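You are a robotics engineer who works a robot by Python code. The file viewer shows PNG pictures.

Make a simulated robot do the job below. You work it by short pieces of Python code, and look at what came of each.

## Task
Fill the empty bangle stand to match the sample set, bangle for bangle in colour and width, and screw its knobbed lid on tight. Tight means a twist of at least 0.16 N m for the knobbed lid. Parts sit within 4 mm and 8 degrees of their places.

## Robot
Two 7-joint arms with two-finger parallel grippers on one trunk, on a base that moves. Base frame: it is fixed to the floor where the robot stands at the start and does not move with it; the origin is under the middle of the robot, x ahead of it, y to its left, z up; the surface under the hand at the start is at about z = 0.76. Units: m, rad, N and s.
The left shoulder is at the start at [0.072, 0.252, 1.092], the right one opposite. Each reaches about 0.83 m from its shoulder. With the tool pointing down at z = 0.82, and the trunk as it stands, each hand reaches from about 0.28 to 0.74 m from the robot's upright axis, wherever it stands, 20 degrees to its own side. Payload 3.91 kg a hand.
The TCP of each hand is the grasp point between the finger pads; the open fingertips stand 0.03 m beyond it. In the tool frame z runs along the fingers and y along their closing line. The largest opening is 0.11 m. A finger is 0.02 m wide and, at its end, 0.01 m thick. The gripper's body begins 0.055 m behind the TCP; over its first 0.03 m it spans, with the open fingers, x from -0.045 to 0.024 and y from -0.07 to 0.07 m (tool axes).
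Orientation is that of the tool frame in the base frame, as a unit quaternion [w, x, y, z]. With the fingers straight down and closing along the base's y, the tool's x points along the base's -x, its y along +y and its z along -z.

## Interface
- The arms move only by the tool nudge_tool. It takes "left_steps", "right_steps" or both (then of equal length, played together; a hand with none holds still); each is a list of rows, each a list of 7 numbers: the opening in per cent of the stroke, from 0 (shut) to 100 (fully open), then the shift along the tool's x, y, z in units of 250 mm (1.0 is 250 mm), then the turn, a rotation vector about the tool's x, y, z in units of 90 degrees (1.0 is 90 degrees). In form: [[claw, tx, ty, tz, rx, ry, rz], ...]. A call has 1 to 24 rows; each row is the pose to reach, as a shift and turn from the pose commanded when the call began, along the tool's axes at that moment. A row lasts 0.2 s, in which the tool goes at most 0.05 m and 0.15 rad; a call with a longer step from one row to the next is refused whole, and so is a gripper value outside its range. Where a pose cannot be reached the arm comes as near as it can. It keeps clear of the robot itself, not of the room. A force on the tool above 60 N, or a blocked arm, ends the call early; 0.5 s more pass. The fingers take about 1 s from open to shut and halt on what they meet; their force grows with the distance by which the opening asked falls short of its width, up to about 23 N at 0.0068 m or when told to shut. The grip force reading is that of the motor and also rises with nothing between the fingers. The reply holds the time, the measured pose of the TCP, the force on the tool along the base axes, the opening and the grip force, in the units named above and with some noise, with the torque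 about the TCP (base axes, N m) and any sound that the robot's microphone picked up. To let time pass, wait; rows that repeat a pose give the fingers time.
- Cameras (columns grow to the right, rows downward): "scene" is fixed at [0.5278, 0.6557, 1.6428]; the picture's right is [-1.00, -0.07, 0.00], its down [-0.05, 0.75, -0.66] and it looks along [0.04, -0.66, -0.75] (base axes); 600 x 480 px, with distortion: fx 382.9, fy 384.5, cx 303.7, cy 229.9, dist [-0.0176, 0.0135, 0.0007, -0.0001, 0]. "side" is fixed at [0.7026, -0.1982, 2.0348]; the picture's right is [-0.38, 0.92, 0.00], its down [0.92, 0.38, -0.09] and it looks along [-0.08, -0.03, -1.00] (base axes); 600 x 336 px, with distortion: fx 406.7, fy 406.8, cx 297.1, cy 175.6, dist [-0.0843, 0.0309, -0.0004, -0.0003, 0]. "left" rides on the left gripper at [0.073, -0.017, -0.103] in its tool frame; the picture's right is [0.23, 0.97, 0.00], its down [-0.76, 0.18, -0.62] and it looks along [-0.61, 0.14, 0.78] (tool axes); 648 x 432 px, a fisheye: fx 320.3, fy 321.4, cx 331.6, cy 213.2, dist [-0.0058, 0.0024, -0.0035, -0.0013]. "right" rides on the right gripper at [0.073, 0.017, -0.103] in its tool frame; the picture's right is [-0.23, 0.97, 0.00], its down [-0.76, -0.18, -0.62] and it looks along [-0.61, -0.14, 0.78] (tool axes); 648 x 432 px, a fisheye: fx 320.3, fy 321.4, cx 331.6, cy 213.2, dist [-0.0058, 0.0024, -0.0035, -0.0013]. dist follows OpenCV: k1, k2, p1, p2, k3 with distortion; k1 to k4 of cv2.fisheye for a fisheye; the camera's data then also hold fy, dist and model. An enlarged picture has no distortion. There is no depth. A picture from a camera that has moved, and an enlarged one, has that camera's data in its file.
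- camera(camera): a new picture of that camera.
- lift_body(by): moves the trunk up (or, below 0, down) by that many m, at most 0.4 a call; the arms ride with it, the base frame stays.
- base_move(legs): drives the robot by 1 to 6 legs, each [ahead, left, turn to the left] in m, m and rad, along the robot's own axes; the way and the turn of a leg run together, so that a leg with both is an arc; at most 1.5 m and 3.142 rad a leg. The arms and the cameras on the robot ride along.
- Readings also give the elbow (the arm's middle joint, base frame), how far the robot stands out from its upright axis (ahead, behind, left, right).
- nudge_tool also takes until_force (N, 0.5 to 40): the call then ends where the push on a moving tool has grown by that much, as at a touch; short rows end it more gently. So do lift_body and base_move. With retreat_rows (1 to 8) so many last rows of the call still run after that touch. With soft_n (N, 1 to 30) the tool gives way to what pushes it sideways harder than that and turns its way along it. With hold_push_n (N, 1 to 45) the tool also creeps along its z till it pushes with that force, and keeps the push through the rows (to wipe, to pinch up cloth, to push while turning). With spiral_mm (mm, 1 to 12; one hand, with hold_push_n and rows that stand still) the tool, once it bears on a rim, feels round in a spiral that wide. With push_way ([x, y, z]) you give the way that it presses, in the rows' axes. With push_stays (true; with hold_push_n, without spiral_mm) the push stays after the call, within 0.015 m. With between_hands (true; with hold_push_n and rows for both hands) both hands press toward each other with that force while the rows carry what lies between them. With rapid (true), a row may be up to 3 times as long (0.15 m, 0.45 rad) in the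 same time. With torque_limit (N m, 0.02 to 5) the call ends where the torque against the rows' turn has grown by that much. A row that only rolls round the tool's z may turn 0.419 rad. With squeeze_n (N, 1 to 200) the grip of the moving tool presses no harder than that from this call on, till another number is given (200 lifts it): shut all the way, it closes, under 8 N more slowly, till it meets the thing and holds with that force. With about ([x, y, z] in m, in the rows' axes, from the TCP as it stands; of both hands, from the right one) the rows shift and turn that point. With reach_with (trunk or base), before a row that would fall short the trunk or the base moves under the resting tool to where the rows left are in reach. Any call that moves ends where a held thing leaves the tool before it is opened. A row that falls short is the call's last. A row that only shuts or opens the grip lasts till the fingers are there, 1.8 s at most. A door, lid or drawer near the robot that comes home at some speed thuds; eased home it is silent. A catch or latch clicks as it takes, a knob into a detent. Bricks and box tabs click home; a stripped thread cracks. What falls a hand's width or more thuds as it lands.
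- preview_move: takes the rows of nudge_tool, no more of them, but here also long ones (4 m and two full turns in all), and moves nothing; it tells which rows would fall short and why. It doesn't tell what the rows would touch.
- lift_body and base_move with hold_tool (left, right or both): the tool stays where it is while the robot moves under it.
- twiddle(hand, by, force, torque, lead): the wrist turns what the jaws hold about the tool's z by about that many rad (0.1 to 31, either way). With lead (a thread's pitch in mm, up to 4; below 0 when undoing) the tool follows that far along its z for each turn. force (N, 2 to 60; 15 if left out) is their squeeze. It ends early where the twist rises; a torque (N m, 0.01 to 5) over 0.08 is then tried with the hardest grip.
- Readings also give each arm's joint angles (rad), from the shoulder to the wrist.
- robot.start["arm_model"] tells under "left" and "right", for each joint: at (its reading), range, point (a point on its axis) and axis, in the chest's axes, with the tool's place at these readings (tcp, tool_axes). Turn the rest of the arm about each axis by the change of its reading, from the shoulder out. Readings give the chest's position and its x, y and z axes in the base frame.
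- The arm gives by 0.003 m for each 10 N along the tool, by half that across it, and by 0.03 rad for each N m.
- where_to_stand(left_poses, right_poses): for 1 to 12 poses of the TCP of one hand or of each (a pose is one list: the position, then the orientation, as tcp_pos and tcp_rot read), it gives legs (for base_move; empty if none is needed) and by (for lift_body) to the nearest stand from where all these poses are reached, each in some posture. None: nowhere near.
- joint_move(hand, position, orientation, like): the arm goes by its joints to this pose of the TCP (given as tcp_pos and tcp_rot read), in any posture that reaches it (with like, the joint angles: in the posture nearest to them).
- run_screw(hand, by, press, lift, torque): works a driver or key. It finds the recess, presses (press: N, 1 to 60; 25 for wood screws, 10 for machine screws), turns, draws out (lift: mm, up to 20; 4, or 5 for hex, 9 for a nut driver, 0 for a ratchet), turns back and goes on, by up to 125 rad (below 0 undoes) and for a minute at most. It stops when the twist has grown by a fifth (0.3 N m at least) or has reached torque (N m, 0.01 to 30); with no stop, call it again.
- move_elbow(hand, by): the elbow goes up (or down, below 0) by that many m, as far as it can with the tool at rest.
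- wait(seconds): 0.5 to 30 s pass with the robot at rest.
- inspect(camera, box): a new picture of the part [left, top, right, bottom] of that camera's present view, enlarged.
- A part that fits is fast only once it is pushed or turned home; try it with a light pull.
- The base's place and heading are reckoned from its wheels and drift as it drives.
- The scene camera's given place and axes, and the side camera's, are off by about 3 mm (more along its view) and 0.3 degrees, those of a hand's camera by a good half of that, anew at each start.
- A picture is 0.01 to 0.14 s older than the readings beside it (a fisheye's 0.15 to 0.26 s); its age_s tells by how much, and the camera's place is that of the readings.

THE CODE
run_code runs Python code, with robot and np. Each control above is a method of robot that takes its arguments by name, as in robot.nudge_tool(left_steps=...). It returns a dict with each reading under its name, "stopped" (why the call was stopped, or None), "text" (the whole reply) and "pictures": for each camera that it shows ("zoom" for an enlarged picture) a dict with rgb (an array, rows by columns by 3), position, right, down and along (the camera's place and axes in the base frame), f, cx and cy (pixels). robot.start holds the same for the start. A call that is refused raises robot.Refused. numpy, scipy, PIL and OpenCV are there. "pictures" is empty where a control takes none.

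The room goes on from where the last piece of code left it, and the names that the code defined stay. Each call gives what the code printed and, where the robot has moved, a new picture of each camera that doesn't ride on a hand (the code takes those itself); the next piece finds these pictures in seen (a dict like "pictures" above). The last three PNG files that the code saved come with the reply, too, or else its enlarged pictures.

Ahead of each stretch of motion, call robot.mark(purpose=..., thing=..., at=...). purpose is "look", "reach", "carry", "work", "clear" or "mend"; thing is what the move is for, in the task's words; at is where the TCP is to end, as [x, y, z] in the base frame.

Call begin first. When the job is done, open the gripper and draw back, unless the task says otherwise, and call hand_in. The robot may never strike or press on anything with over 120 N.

Request:
begin()

```text
The code runs in /workdir/runs/start0.
t: 0.0
left_tcp_pos: [0.432, -0.0298, 1.0332]
left_tcp_rot: [0.0, -0.001, 1.0, 0.001]
left_ft_force: [-0.9, -0.3, 0.0]
left_wrist_torque: [0.0, 0.02, -0.01]
left_finger_gap: 0.11
left_finger_force: 0.0
left_joint angles: [2.189, 0.122, -1.274, 1.67, -1.449, 1.868, -1.56]
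left_elbow: [0.4042, 0.2636, 1.1291]
right_tcp_pos: [0.411, -0.412, 1.106]
right_tcp_rot: [0.001, 0.0, 1.0, 0.0]
right_ft_force: [-0.2, 0.2, -0.4]
right_wrist_torque: [0.03, 0.03, -0.02]
right_finger_gap: 0.1098
right_finger_force: 0.1
right_joint angles: [0.36, 2.091, 0.452, 1.881, 2.135, -1.63, 0.492]
right_elbow: [0.1294, -0.5333, 1.2606]
trunk travel left (down, up): [-0.356, 0.159]
robot x, y, heading: [0.0002, -0.0023, 0.002]
stands out: [0.487, 0.305, 0.324, 0.613]
chest position: [0.0558, 0.0006, 1.1019]
chest axes: [[0.8629, 0.0, -0.5054], [0.0, 1.0, 0.0], [0.5054, 0.0, 0.8629]]
at 0 s; pictures: scene, side
```

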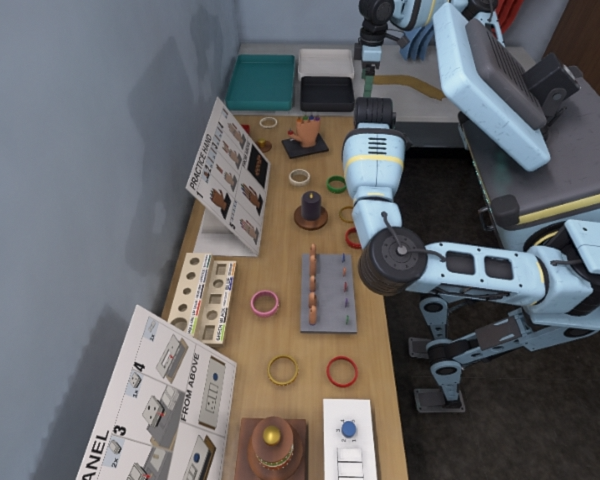

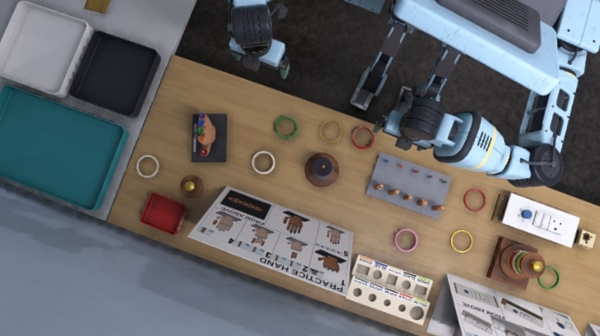

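```python
from PIL import Image
import json
print(robot.start.keys())
print(robot.start['text'])
print(robot.start['arm_model'])
def save(p,name,scale=1):
    im=Image.fromarray(p['rgb'].astype('uint8'))
    if scale!=1: im=im.resize((int(im.width*scale),int(im.height*scale)),Image.LANCZOS)
    im.save(name)
r=robot.inspect(camera='scene',box=[220,390,330,480]); Z1=r['pictures']['zoom']; save(Z1,'a.png')
print({k:v for k,v in Z1.items() if k!='rgb'},Z1['rgb'].shape)
r=robot.inspect(camera='side',box=[470,220,580,300]); Z2=r['pictures']['zoom']; save(Z2,'b.png')
print({k:v for k,v in Z2.items() if k!='rgb'},Z2['rgb'].shape)
r=robot.inspect(camera='side',box=[120,90,400,246]); Z3=r['pictures']['zoom']; save(Z3,'c.png')
```

```text
dict_keys(['stopped', 'text', 't', 'left_tcp_pos', 'left_tcp_rot', 'left_ft_force', 'left_wrist_torque', 'left_finger_gap', 'left_finger_force', 'left_joint angles', 'left_elbow', 'right_tcp_pos', 'right_tcp_rot', 'right_ft_force', 'right_wrist_torque', 'right_finger_gap', 'right_finger_force', 'right_joint angles', 'right_elbow', 'trunk travel left (down, up)', 'robot x, y, heading', 'stands out', 'chest position', 'chest axes', 'pictures', 'arm_model'])
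t: 0.0
left_tcp_pos: [0.432, -0.0298, 1.0332]
left_tcp_rot: [0.0, -0.001, 1.0, 0.001]
left_ft_force: [-0.9, -0.3, 0.0]
left_wrist_torque: [0.0, 0.02, -0.01]
left_finger_gap: 0.11
left_finger_force: 0.0
left_joint angles: [2.189, 0.122, -1.274, 1.67, -1.449, 1.868, -1.56]
left_elbow: [0.4042, 0.2636, 1.1291]
right_tcp_pos: [0.411, -0.412, 1.106]
right_tcp_rot: [0.001, 0.0, 1.0, 0.0]
right_ft_force: [-0.2, 0.2, -0.4]
right_wrist_torque: [0.03, 0.03, -0.02]
right_finger_gap: 0.1098
right_finger_force: 0.1
right_joint angles: [0.36, 2.091, 0.452, 1.881, 2.135, -1.63, 0.492]
right_elbow: [0.1294, -0.5333, 1.2606]
trunk travel left (down, up): [-0.356, 0.159]
robot x, y, heading: [0.0002, -0.0023, 0.002]
stands out: [0.487, 0.305, 0.324, 0.613]
chest position: [0.0558, 0.0006, 1.1019]
chest axes: [[0.8629, 0.0, -0.5054], [0.0, 1.0, 0.0], [0.5054, 0.0, 0.8629]]
{'left': {'at': [2.18794, 0.12147, -1.27357, 1.66941, -1.44932, 1.86698, -1.5605], 'range': [[-1.15192, 2.96706], [-0.40143, 2.56563], [-2.56563, 2.56563], [0.03491, 2.51327], [-2.86234, 2.86234], [-2.00713, 2.00713], [-3.00197, 3.00197]], 'point': [[0.02, 0.182, 0.0], [0.02, 0.252, 0.0], [0.1008, 0.2641, 0.0574], [0.2872, 0.2638, 0.2004], [0.2959, 0.1706, 0.2428], [0.2637, -0.0292, 0.2946], [0.2915, -0.0292, 0.2471]], 'axis': [[0.0, -1.0, 0.0], [-0.5787, 0.0, 0.8155], [-0.8095, -0.1211, -0.5744], [0.5823, -0.2908, -0.7592], [0.1544, 0.9564, -0.2479], [0.8629, -0.0084, 0.5053], [-0.5053, 0.0001, 0.8629]], 'slides': [False, False, False, False, False, False, False], 'tcp': [0.3597, -0.0292, 0.1306], 'tool_axes': [[-0.8629, -0.0019, -0.5053], [-0.0016, 1.0, -0.001], [0.5053, -0.0001, -0.8629]]}, 'right': {'at': [0.35919, 2.09143, 0.45187, 1.88094, 2.13506, -1.63066, 0.49218], 'range': [[-1.15192, 2.96706], [-0.40143, 2.56563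], [-2.56563, 2.56563], [0.03491, 2.51327], [-2.86234, 2.86234], [-2.00713, 2.00713], [-3.00197, 3.00197]], 'point': [[0.02, -0.182, 0.0], [0.02, -0.252, 0.0], [0.0025, -0.3386, 0.0465], [-0.0169, -0.5342, 0.1751], [0.0562, -0.5106, 0.2434], [0.2084, -0.4121, 0.3471], [0.2363, -0.4121, 0.2997]], 'axis': [[0.0, -1.0, 0.0], [-0.9362, 0.0, -0.3514], [-0.1748, -0.8675, 0.4657], [-0.6831, 0.4475, 0.5772], [0.7286, 0.4716, 0.4966], [0.4076, -0.8814, 0.239], [0.5059, 0.0, -0.8626]], 'slides': [False, False, False, False, False, False, False], 'tcp': [0.3046, -0.4121, 0.1832], 'tool_axes': [[-0.8626, 0.0001, -0.5059], [0.0001, 1.0, 0.0001], [0.5059, 0.0, -0.8626]]}}
{'position': array([0.5278, 0.6557, 1.6428]), 'right': array([-0.9977, -0.0674,  0.    ]), 'down': array([-0.0507,  0.7498, -0.6598]), 'along': array([ 0.0445, -0.6583, -0.7515]), 'f': 2030.2, 'cx': 452.6, 'cy': -847.1, 'age_s': 0.104} (479, 600, 3)
{'position': array([ 0.7026, -0.1982,  2.0348]), 'right': array([-0.3815,  0.9244,  0.    ]), 'down': array([ 0.9206,  0.3799, -0.0898]), 'along': array([-0.0831, -0.0343, -0.996 ]), 'f': 1592.3, 'cx': -622.0, 'cy': -176.7, 'age_s': 0.091} (332, 600, 3)
at 0 s; pictures: a.png, b.png, c.png
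```

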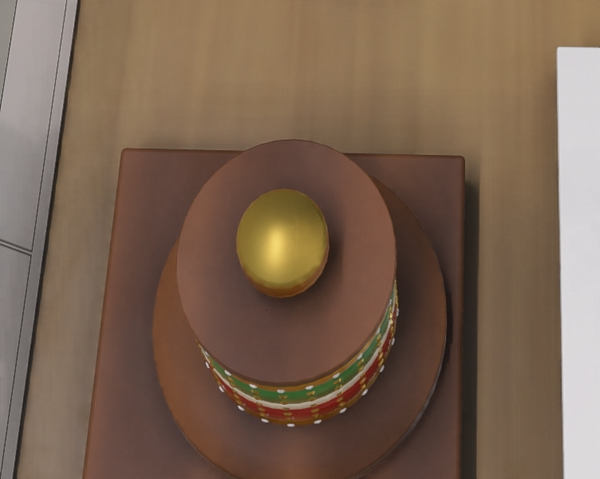

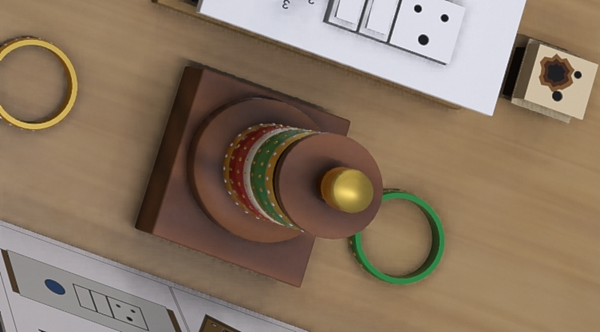

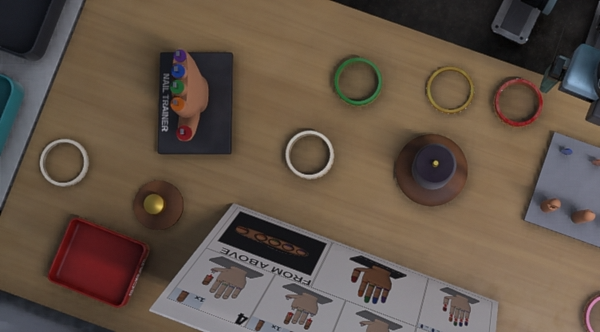

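```python
def zoom(cam,box):
    return robot.inspect(camera=cam,box=[float(b) for b in box])['pictures']['zoom']
def zc(cam,u,v,w):
    asp={'scene':480/600,'side':336/600}.get(cam,432/648)
    return zoom(cam,[u-w/2,v-w*asp/2,u+w/2,v+w*asp/2])
S1=zc('side',524,265,60); save(S1,'a.png',2)
S2=zc('scene',272,450,62); save(S2,'b.png',2)
print(S1['rgb'].shape,S1['f'],S2['f'])
for k,p in robot.start['pictures'].items(): print(k,{a:b for a,b in p.items() if a!='rgb'})
save(robot.start['pictures']['side'],'c.png',2.5)
```

```text
(332, 600, 3) 3754.9 3680.4
scene {'position': array([0.5278, 0.6557, 1.6428]), 'right': array([-0.9977, -0.0674,  0.    ]), 'down': array([-0.0507,  0.7498, -0.6598]), 'along': array([ 0.0445, -0.6583, -0.7515]), 'f': 382.9, 'cx': 303.7, 'cy': 229.9, 'fy': 384.5, 'dist': array([-0.0176,  0.0135,  0.0007, -0.0001,  0.    ]), 'model': 'radial', 'age_s': 0.104}
right {'position': array([ 0.3384, -0.394 ,  1.2097]), 'right': array([ 2.287e-01,  9.735e-01, -4.000e-04]), 'down': array([ 0.7614, -0.1786,  0.6232]), 'along': array([ 0.6066, -0.1428, -0.7821]), 'f': 320.3, 'cx': 331.6, 'cy': 213.2, 'fy': 321.4, 'dist': array([-0.0058,  0.0024, -0.0035, -0.0013]), 'model': 'fisheye', 'age_s': 0.199}
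left {'position': array([ 0.3582, -0.0446,  1.1364]), 'right': array([-2.282e-01,  9.736e-01, -8.000e-04]), 'down': array([0.7615, 0.1791, 0.6229]), 'along': array([ 0.6067,  0.1416, -0.7822]), 'f': 320.3, 'cx': 331.6, 'cy': 213.2, 'fy': 321.4, 'dist': array([-0.0058,  0.0024, -0.0035, -0.0013]), 'model': 'fisheye', 'age_s': 0.241}
side {'position': array([ 0.7026, -0.1982,  2.0348]), 'right': array([-0.3815,  0.9244,  0.    ]), 'down': array([ 0.9206,  0.3799, -0.0898]), 'along': array([-0.0831, -0.0343, -0.996 ]), 'f': 406.7, 'cx': 297.1, 'cy': 175.6, 'fy': 406.8, 'dist': array([-0.0843,  0.0309, -0.0004, -0.0003,  0.    ]), 'model': 'radial', 'age_s': 0.091}
at 0 s; pictures: a.png, b.png, c.png
```

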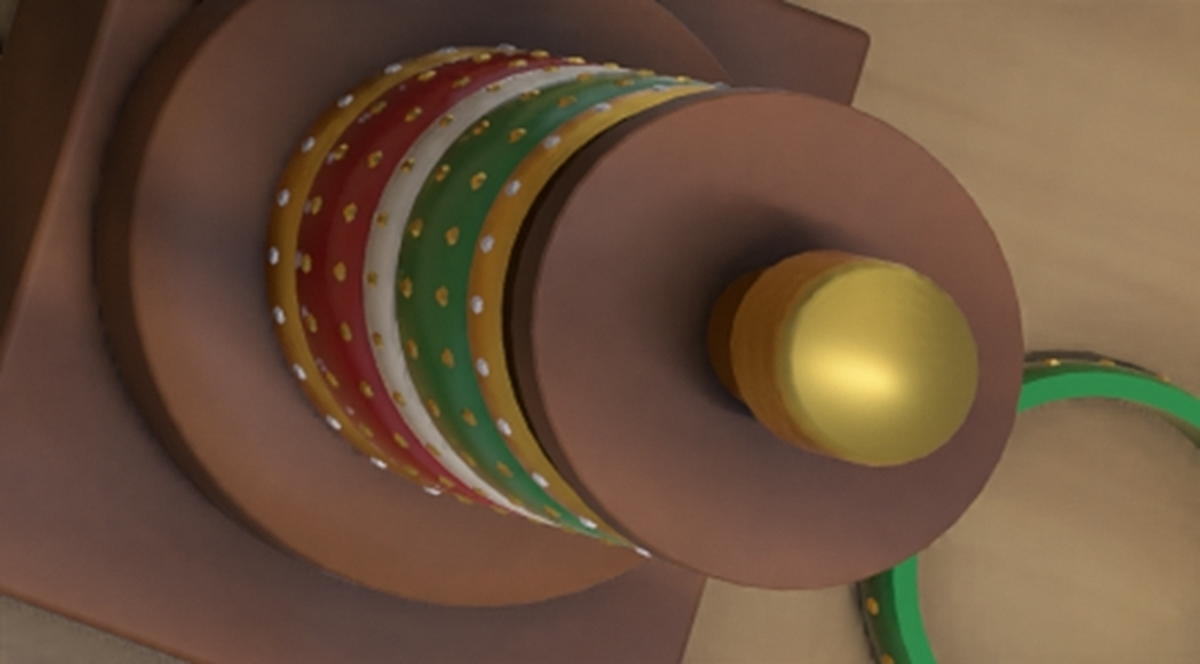

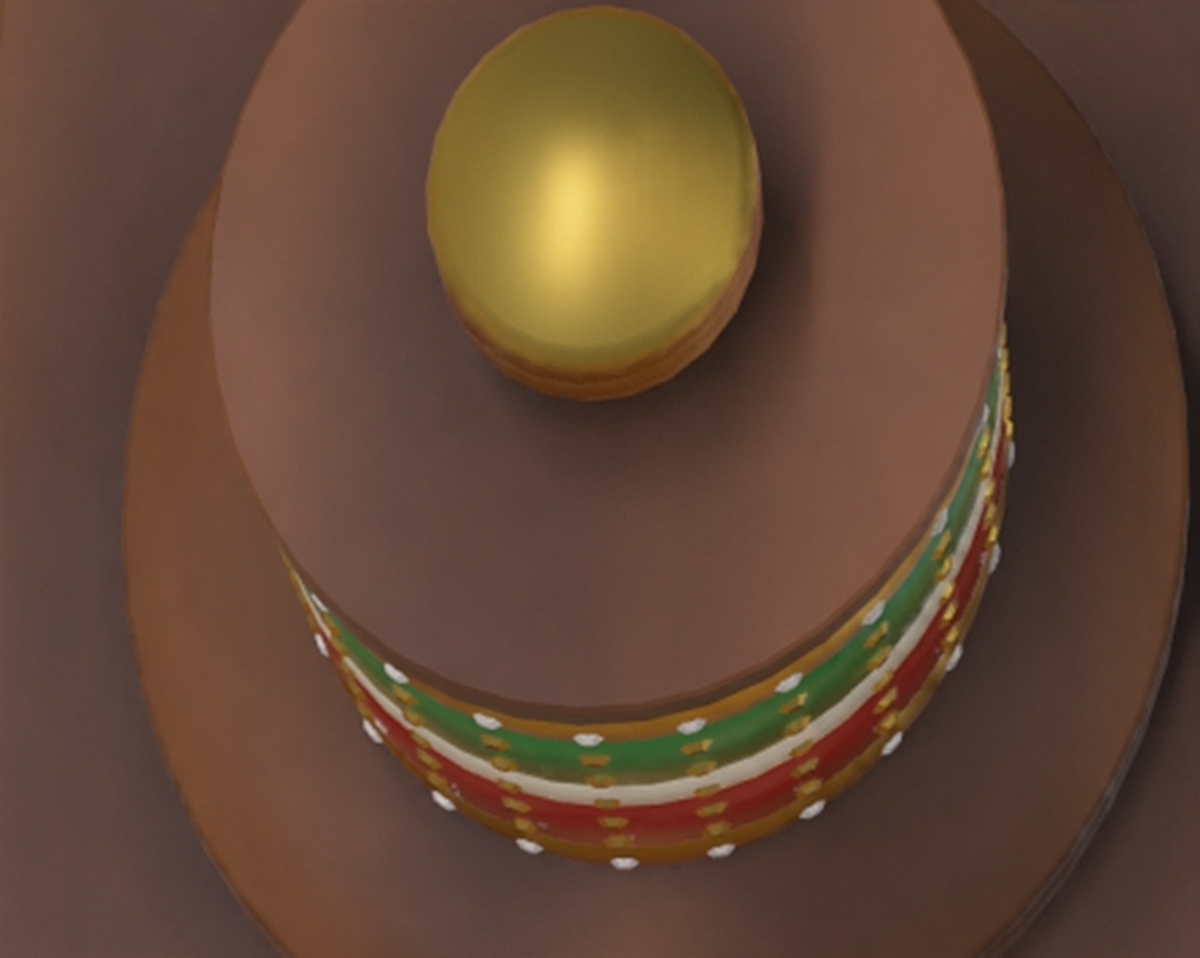

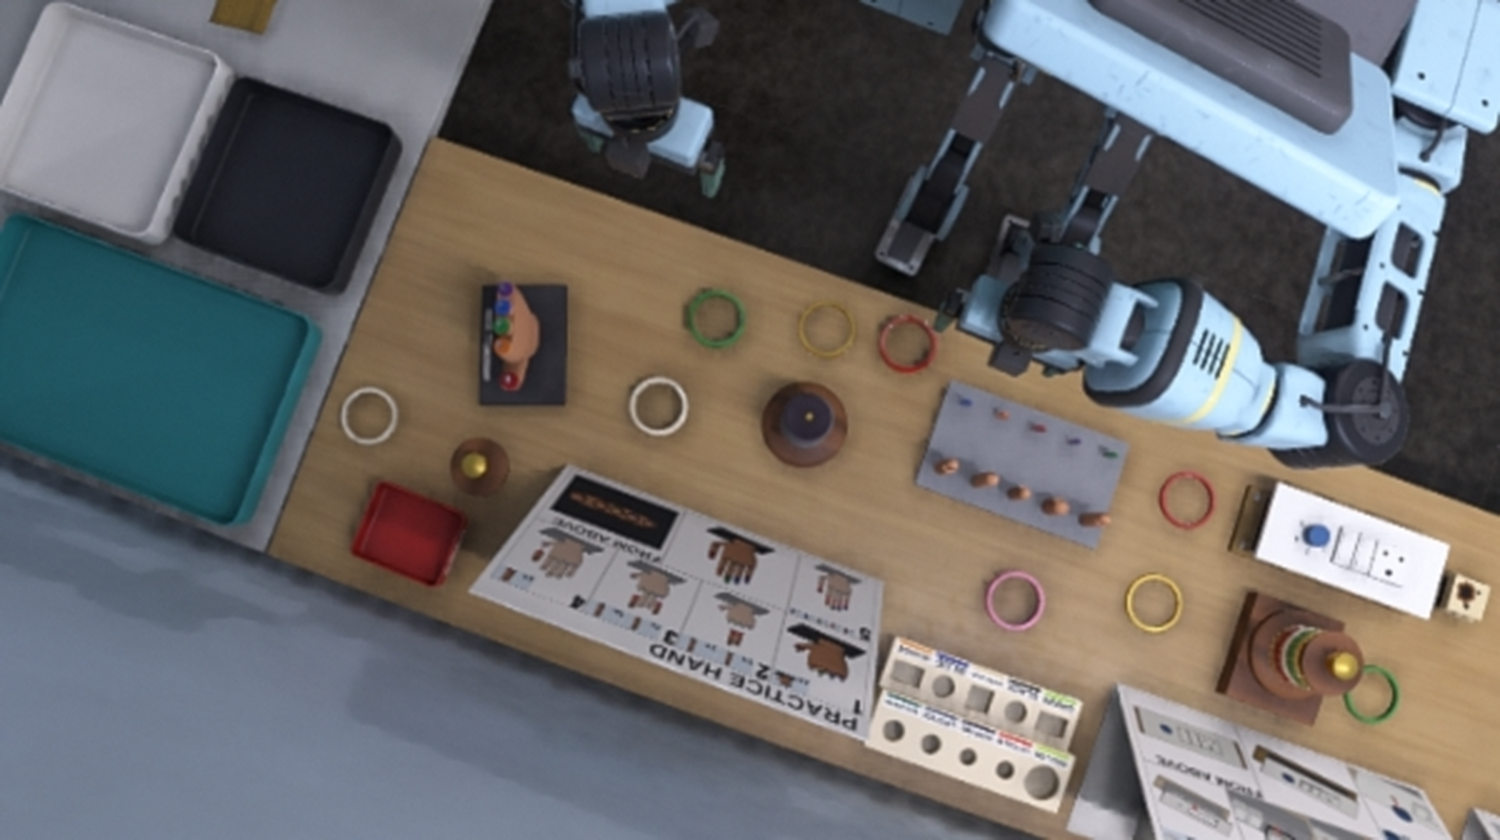

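```python
import cv2
from PIL import ImageDraw
from scipy.spatial.transform import Rotation as Rot
def ray(p,u,v):
    K=np.array([[p['f'],0,p['cx']],[0,p.get('fy',p['f']),p['cy']],[0,0,1.]])
    pt=np.array([[[u,v]]],float)
    if p.get('model')=='fisheye':
        x,y=cv2.fisheye.undistortPoints(pt,K,np.array(p['dist'],float))[0,0]
    elif p.get('dist') is not None:
        x,y=cv2.undistortPoints(pt,K,np.array(p['dist'],float))[0,0]
    else:
        x,y=(u-K[0,2])/K[0,0],(v-K[1,2])/K[1,1]
    d=x*np.array(p['right'])+y*np.array(p['down'])+np.array(p['along'])
    return np.array(p['position']),d/np.linalg.norm(d)
def atz(p,u,v,z):
    o,d=ray(p,u,v); return o+d*(z-o[2])/d[2]
def proj(p,X):
    X=np.atleast_2d(np.array(X,float))
    Rm=np.array([p['right'],p['down'],p['along']])
    c=np.linalg.solve(Rm.T,(X-p['position']).T).T
    K=np.array([[p['f'],0,p['cx']],[0,p.get('fy',p['f']),p['cy']],[0,0,1.]])
    if p.get('model')=='fisheye':
        return cv2.fisheye.projectPoints(c.reshape(-1,1,3),np.zeros(3),np.zeros(3),K,np.array(p['dist'],float))[0].reshape(-1,2)
    D=np.array(p['dist'],float) if p.get('dist') is not None else np.zeros(5)
    return cv2.projectPoints(np.ascontiguousarray(c.reshape(-1,1,3)),np.zeros(3),np.zeros(3),K,D)[0].reshape(-1,2)
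def tri(rays):
    A=np.zeros((3,3));b=np.zeros(3)
    for o,d in rays:
        M=np.eye(3)-np.outer(d,d);A+=M;b+=M@o
    X=np.linalg.solve(A,b)
    return X,[np.linalg.norm(np.cross(X-o,d)) for o,d in rays]
P0=robot.start['pictures']
items={'white_far':(148,166),'white_mid':(263.5,162),'green_R':(286,127),'gold_R':(331,131),'red_R':(363,137),'pink':(406,240),'gold_L':(462,241),'red_L':(475,200),'green_L':(548,277)}
pos={k:atz(P0['side'],*v,0.765) for k,v in items.items()}
for k in pos: print(k,pos[k].round(4),proj(P0['scene'],pos[k]).round(1))
ZS={};ZC={}
for k,v in items.items():
    ZS[k]=zc('side',v[0],v[1],70)
    u=proj(P0['scene'],pos[k])[0]
    if u[1]<450: ZC[k]=zc('scene',u[0],u[1],50)
def sheet(D,name,cols=3):
    w=600;h=max(p['rgb'].shape[0] for p in D.values())
    im=Image.new('RGB',(w*cols,h*((len(D)+cols-1)//cols)))
    for i,(k,p) in enumerate(D.items()):
        t=Image.fromarray(p['rgb'].astype('uint8'));ImageDraw.Draw(t).text((5,5),k,fill='white');im.paste(t,(w*(i%cols),h*(i//cols)))
    im.save(name)
sheet(ZS,'a.png');sheet(ZC,'b.png')
im=Image.new('RGB',(1296,432));im.paste(Image.fromarray(P0['left']['rgb']),(0,0));im.paste(Image.fromarray(P0['right']['rgb']),(648,0));im.save('c.png')
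```

```text
white_far [ 0.7491 -0.6912  0.765 ] [[271.8 120.9]]
white_mid [ 0.5973 -0.356   0.765 ] [[303.4 177. ]]
green_R [ 0.467  -0.3335  0.765 ] [[341.  183.1]]
gold_R [ 0.4244 -0.1967  0.765 ] [[354.3 212.6]]
red_R [ 0.4034 -0.0956  0.765 ] [[362.  237.3]]
pink [0.6534 0.1486 0.765 ] [[268.8 304. ]]
gold_L [0.5897 0.3152 0.765 ] [[286.9 368.8]]
red_L [0.4534 0.3088 0.765 ] [[345.9 370. ]]
green_L [0.5916 0.6166 0.765 ] [[269.9 534.1]]
at 0 s; pictures: a.png, b.png, c.png
```

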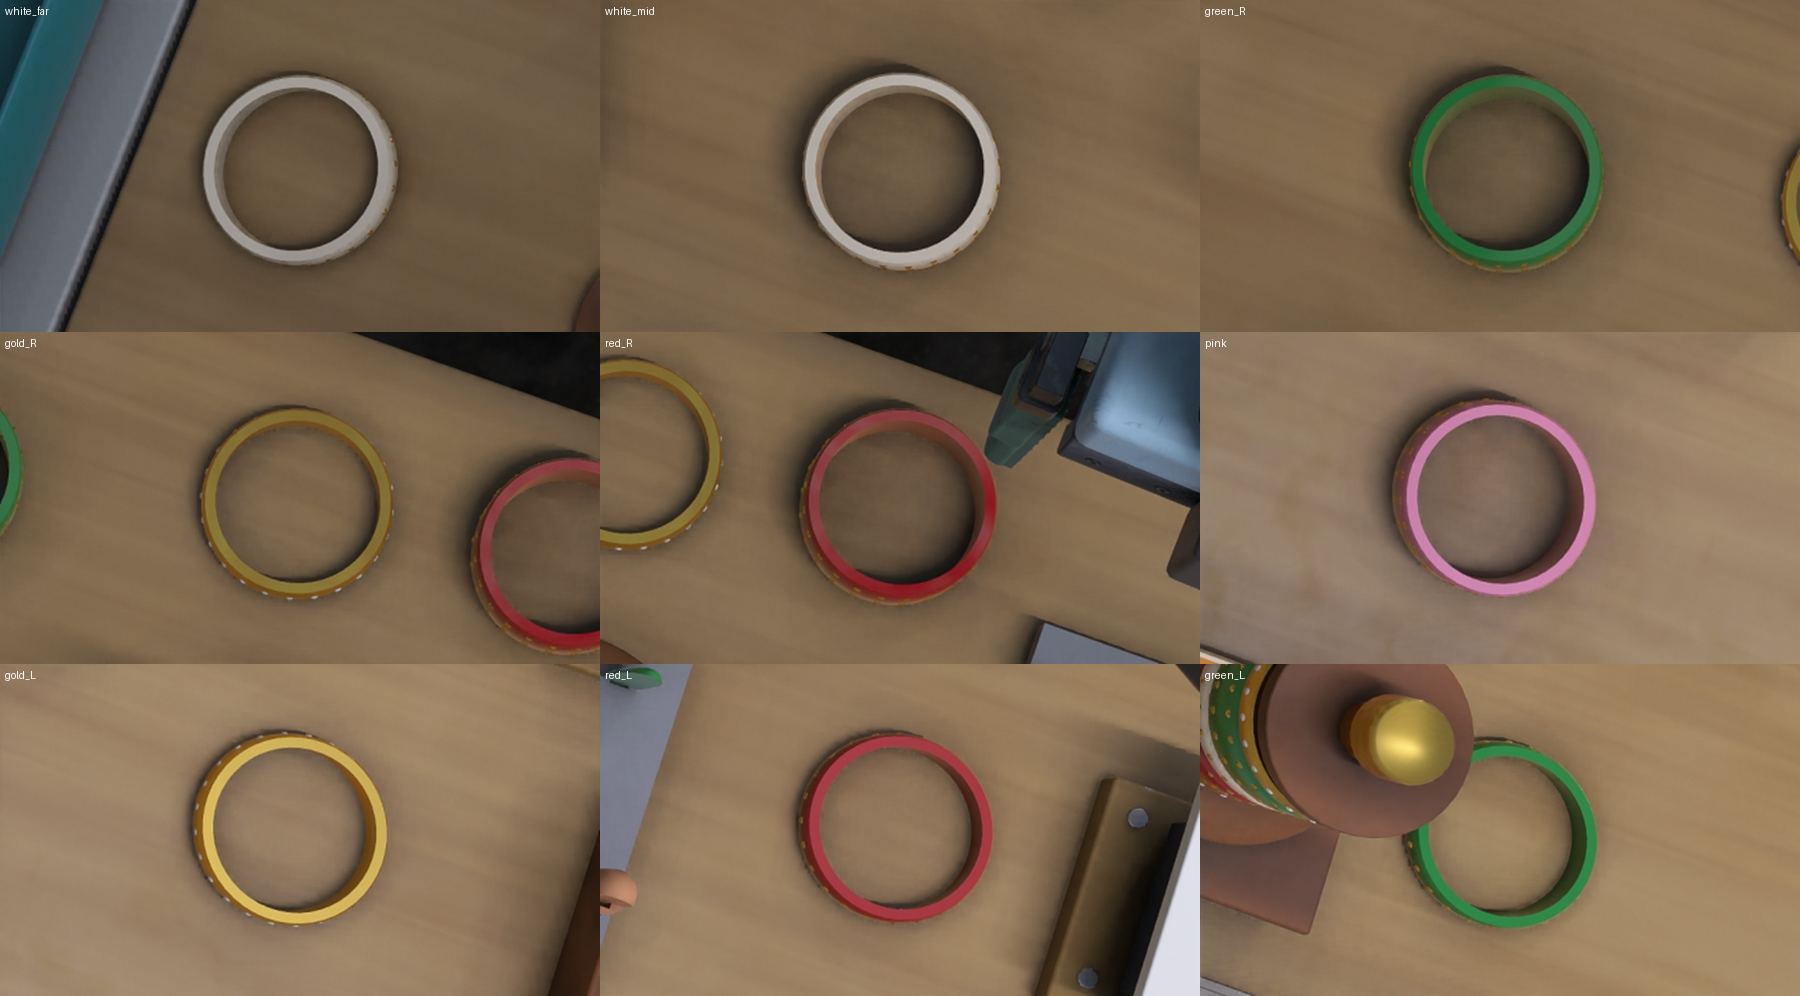

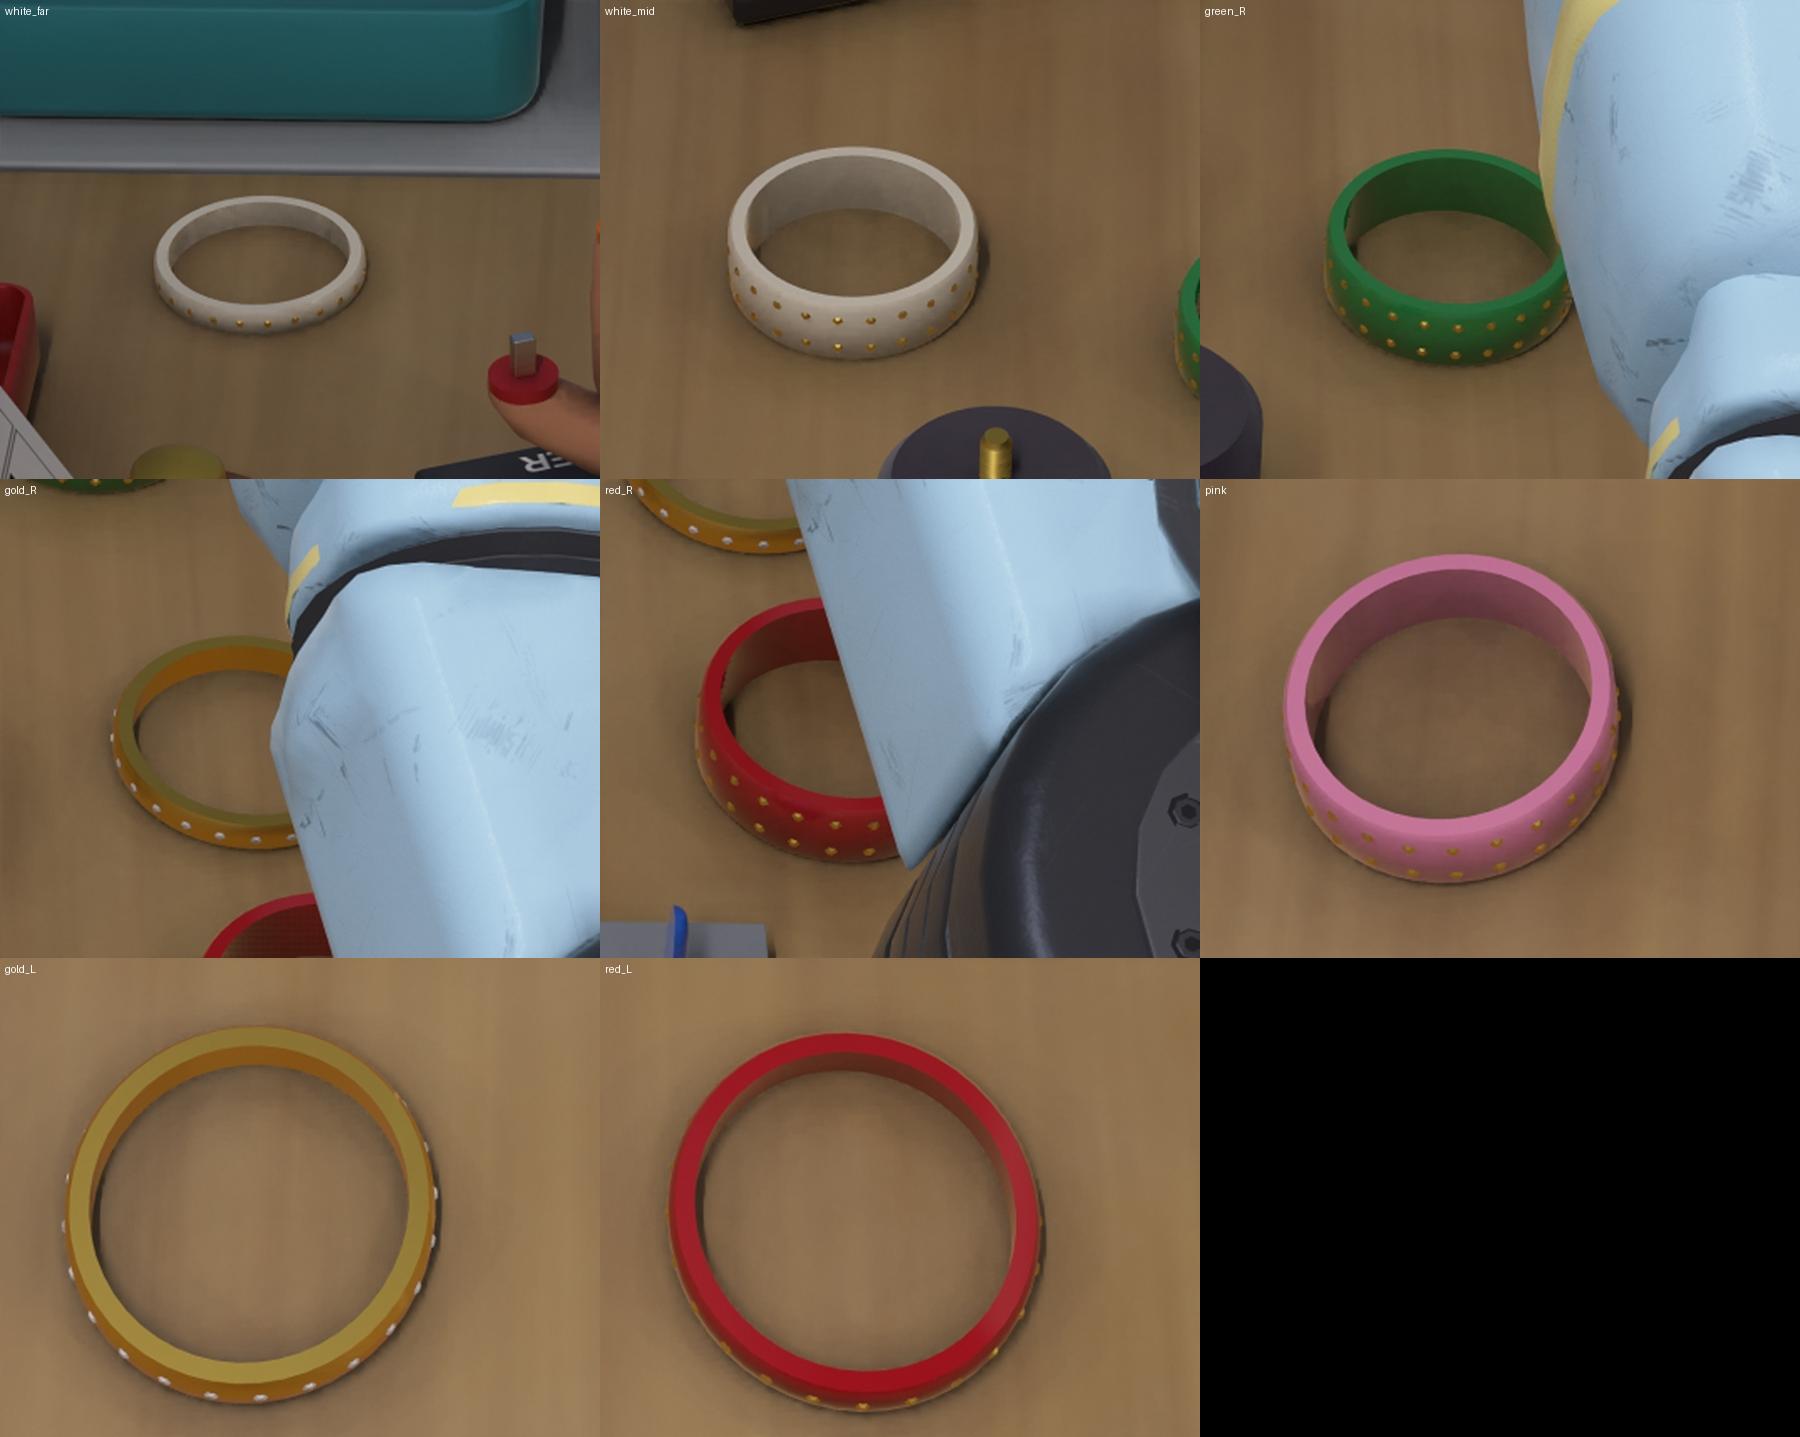

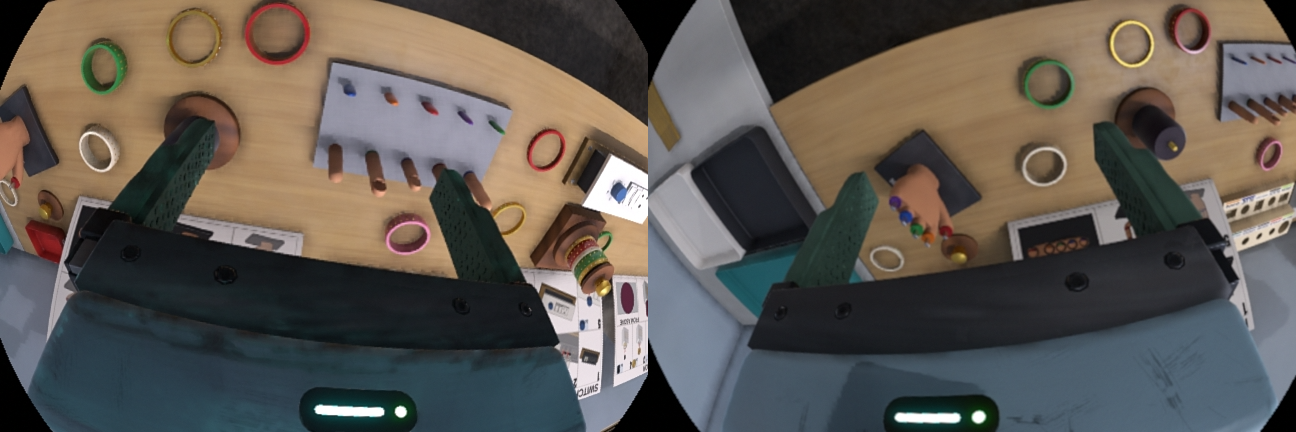

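```python
A={'L_sample':zc('left',585,262,110),'R_stand':zc('right',503,125,130),'R_lid':zc('right',311,248,80),'R_white':zc('right',239,259,80)}
sheet(A,'a.png',2)
B={'sc_stand':zc('scene',311,210,60),'sc_lid':zc('scene',268,138,70),'sc_hand':zc('scene',300,135,80),'sd_stand':zc('side',322,169,80),'sd_lid':zc('side',192,186,70),'sd_hand':zc('side',190,165,200)}
sheet(B,'b.png',3)
save(A['L_sample'],'c.png',2)
```

```text
at 0 s; pictures: a.png, b.png, c.png
```

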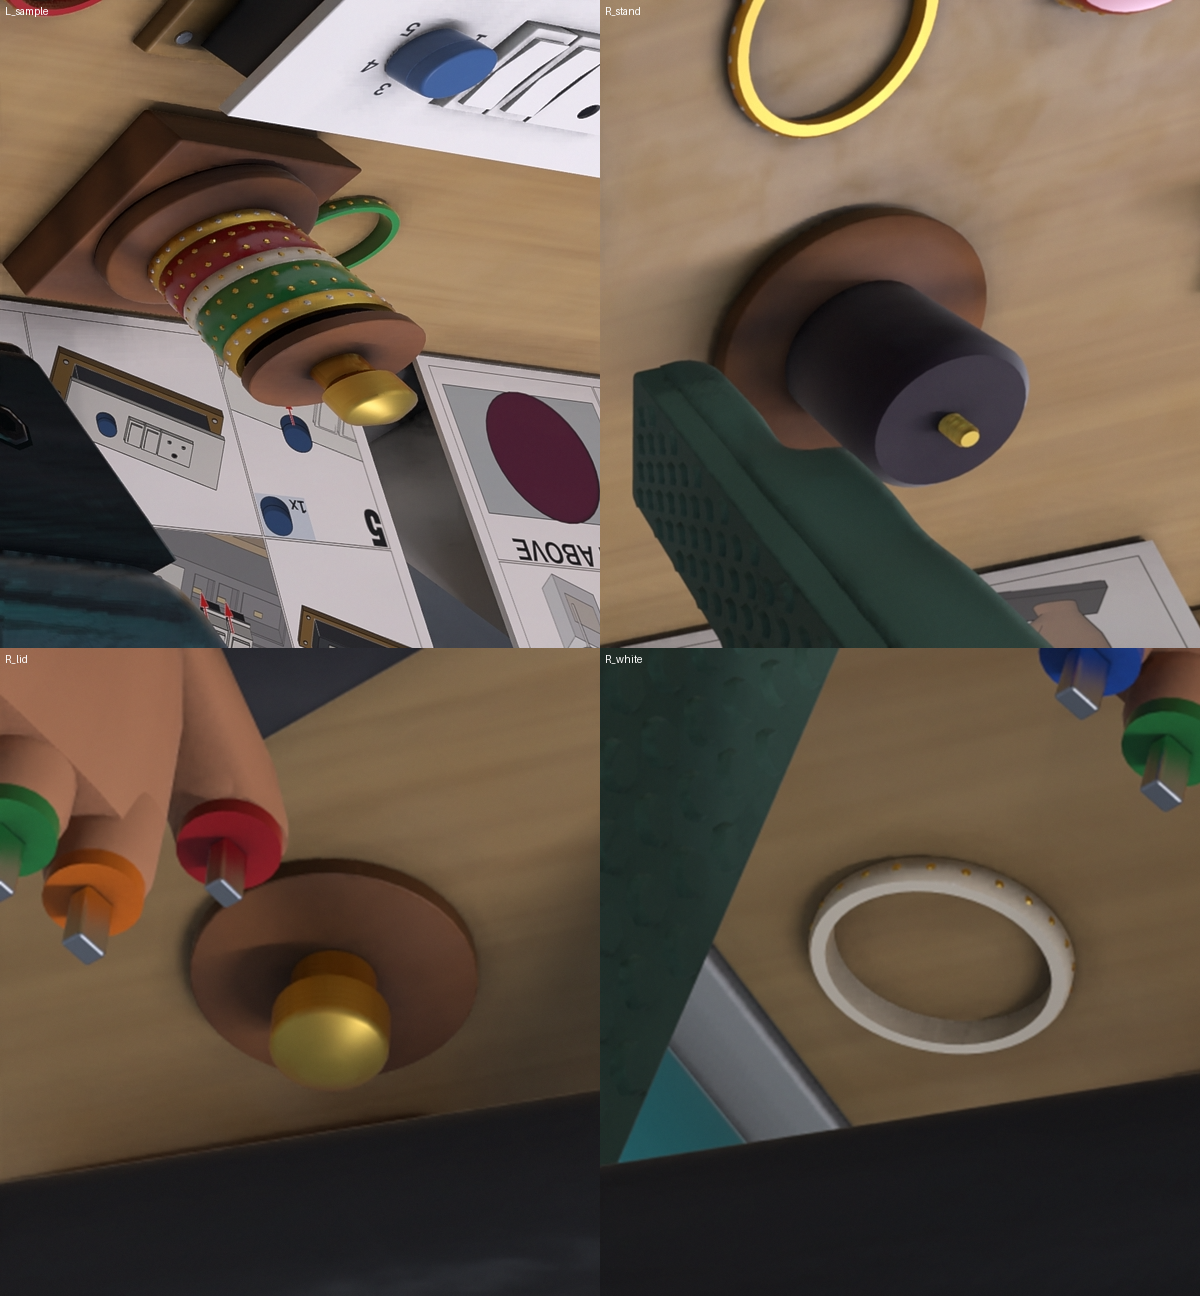

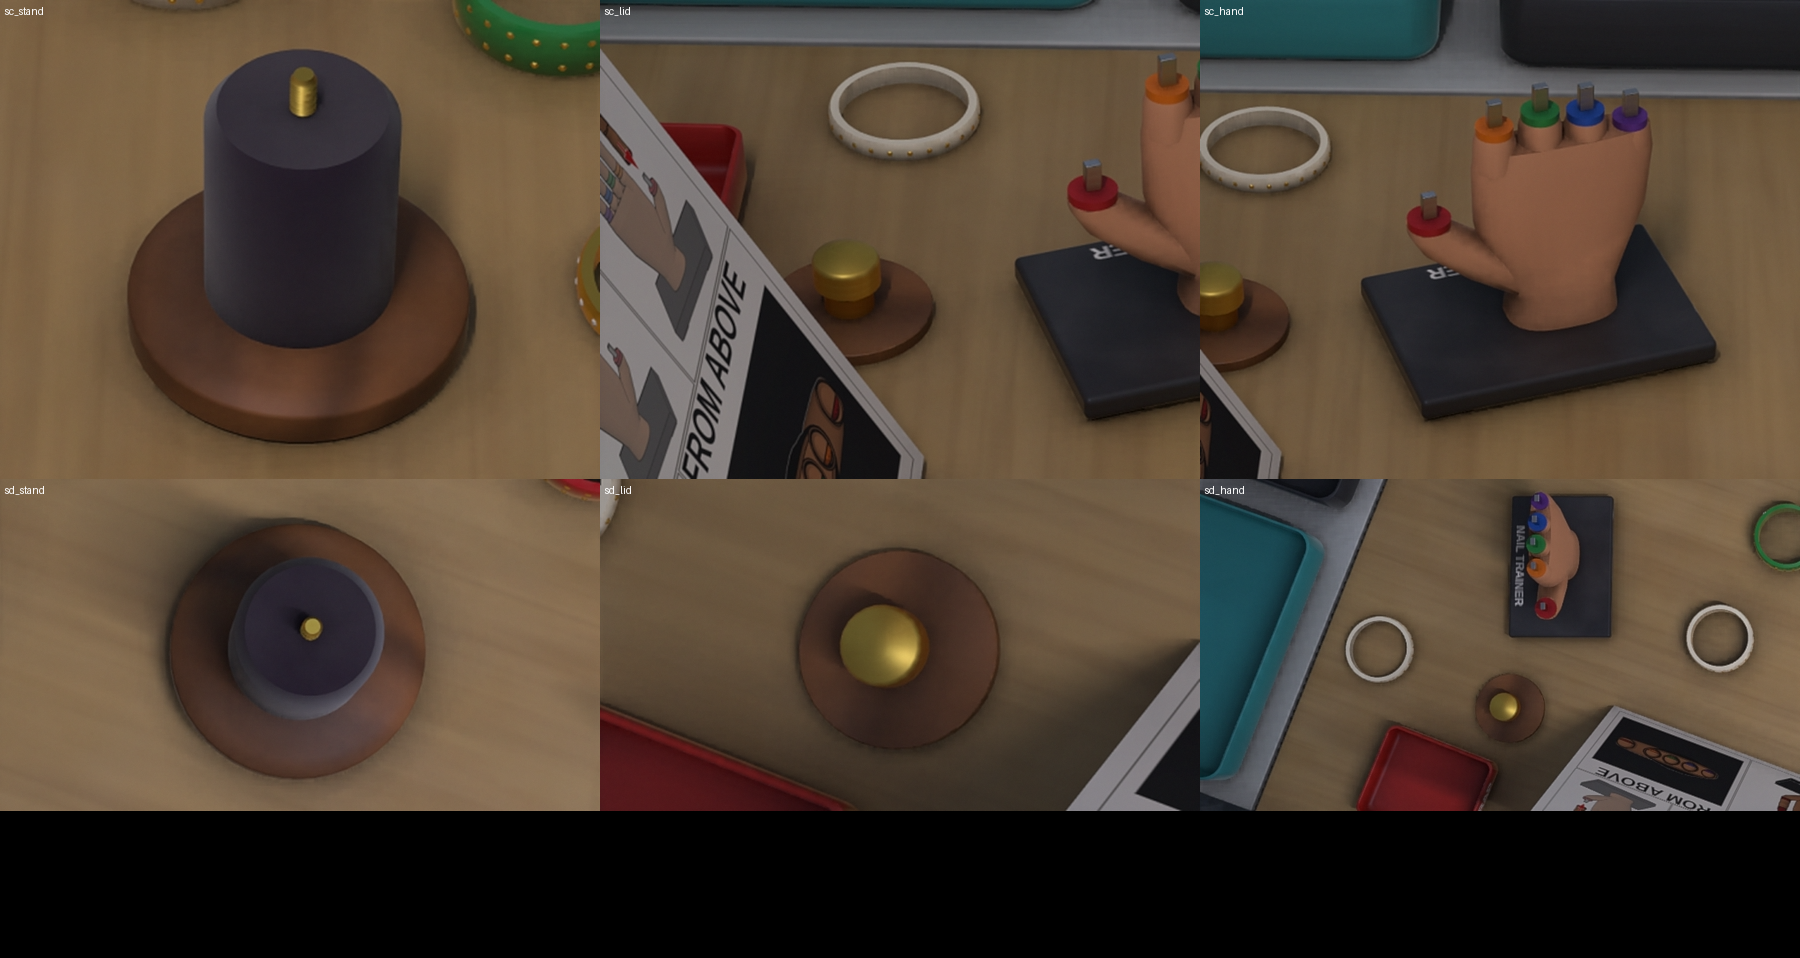

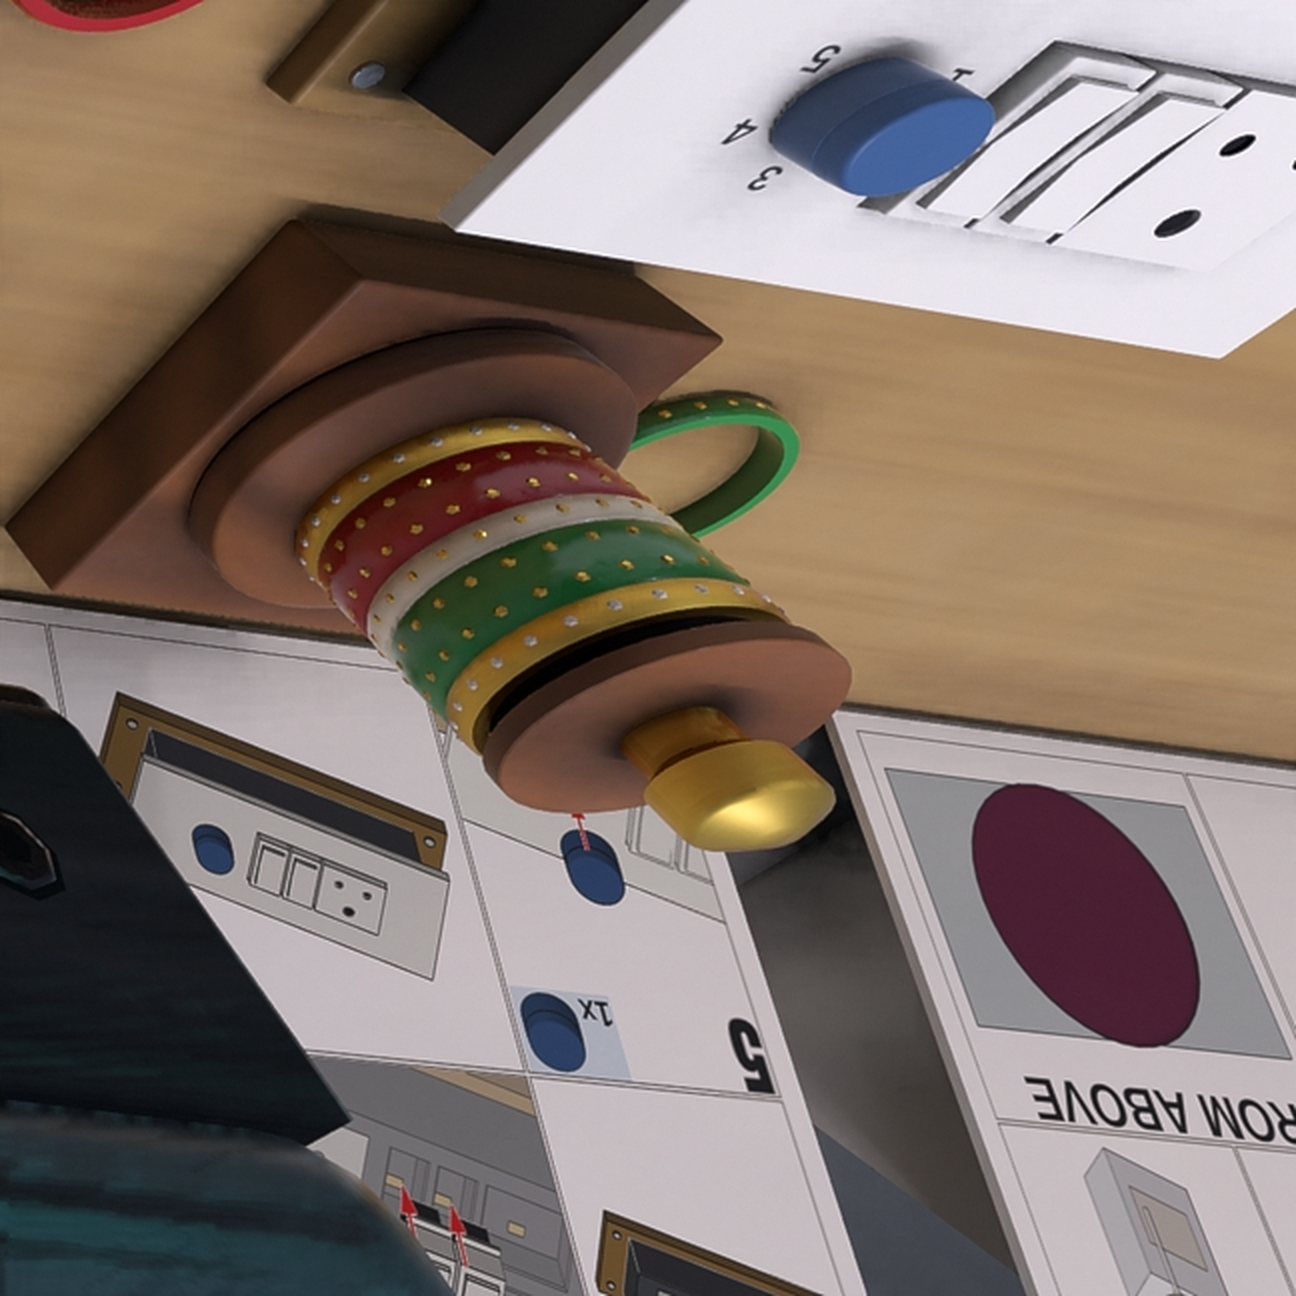

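```python
def T(*a):
    X,e=tri([ray(p,u,v) for p,u,v in a]); return X.round(4),np.round(e,4)
print({k:v for k,v in A['R_stand'].items() if k!='rgb'},A['R_stand']['rgb'].shape)
print('stud tip',T((A['R_stand'],368,438),(B['sc_stand'],303,74),(B['sd_stand'],312.5,626-479)))
print('stud tip R+side',T((A['R_stand'],368,438),(B['sd_stand'],312.5,626-479)))
print('stud tip R+scene',T((A['R_stand'],368,438),(B['sc_stand'],303,74)))
print('post top',T((A['R_stand'],351,420),(B['sc_stand'],303,109),(B['sd_stand'],310,630-479)))
print('knob top',T((A['R_lid'],329,1050-648),(B['sc_lid'],246,259),(B['sd_lid'],280,645-479)))
print('white far',T((A['R_white'],340,966-648),(ZC['white_far'],260,254),(ZS['white_far'],295,169)))
print('thumb',T((A['R_lid'],224,891-648),(B['sc_hand'],228,194),(B['sd_hand'],343,606-479)))
print('orange',T((A['R_lid'],83,947-648),(B['sc_hand'],294,102),(B['sd_hand'],334,566-479)))
print('purple',T((B['sc_hand'],431,91),(B['sd_hand'],337,498-479)))
sc=P0['scene'];sd=P0['side']
print('poster top R',T((sc,218,96),(sd,188,236.5)))
print('poster bot R',T((sc,271,163),(sd,227,186)))
print('poster bot L',T((sc,258,255),(sd,353,232)))
print('poster top L',T((sc,186,187),(sd,346.5,296)))
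print('table corner',T((sd,175,55),(P0['right'],122,107)))
print('table edge',atz(sd,175,55,.76),atz(sd,600,205,.76),atz(sd,108,220,.76))
save(zoom('scene',[170,80,370,240]),'a.png',2)
save(zoom('scene',[200,230,400,390]),'b.png',2)
save(zoom('scene',[330,200,600,416]),'c.png',2)
```

```text
{'position': array([ 0.3384, -0.394 ,  1.2097]), 'right': array([ 2.287e-01,  9.735e-01, -4.000e-04]), 'down': array([ 0.7614, -0.1786,  0.6232]), 'along': array([ 0.6066, -0.1428, -0.7821]), 'f': 1007.2, 'cx': -350.3, 'cy': 674.2, 'age_s': 0.199} (648, 648, 3)
stud tip (array([ 0.5566, -0.1745,  0.864 ]), array([0.0018, 0.0053, 0.0063]))
stud tip R+side (array([ 0.5525, -0.178 ,  0.8727]), array([0.0008, 0.0008]))
stud tip R+scene (array([ 0.5605, -0.172 ,  0.8622]), array([0.0008, 0.0008]))
post top (array([ 0.5563, -0.174 ,  0.8502]), array([0.0019, 0.0054, 0.0063]))
knob top (array([ 0.7619, -0.5338,  0.7868]), array([0.0029, 0.0058, 0.0069]))
white far (array([ 0.7578, -0.6918,  0.7628]), array([0.0027, 0.0061, 0.0071]))
thumb (array([ 0.6504, -0.5216,  0.8491]), array([0.0021, 0.0059, 0.0068]))
orange (array([ 0.6194, -0.5342,  0.893 ]), array([0.0024, 0.0057, 0.0064]))
purple (array([ 0.5544, -0.5624,  0.8817]), array([0.0061, 0.0061]))
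poster top R (array([ 0.8658, -0.4252,  1.0209]), array([0.0036, 0.0036]))
poster bot R (array([ 0.7155, -0.4327,  0.759 ]), array([0.0048, 0.0048]))
poster bot L (array([ 0.6992, -0.0124,  0.7618]), array([0.0064, 0.0064]))
poster top L (array([ 0.8507, -0.0061,  1.0215]), array([0.0046, 0.0046]))
table corner (array([ 0.3852, -0.7587,  0.7695]), array([0.001, 0.001]))
table edge [ 0.38201611 -0.76376223  0.76      ] [0.30890039 0.70696061 0.76      ] [ 0.95594017 -0.74267856  0.76      ]
at 0 s; pictures: a.png, b.png, c.png
```

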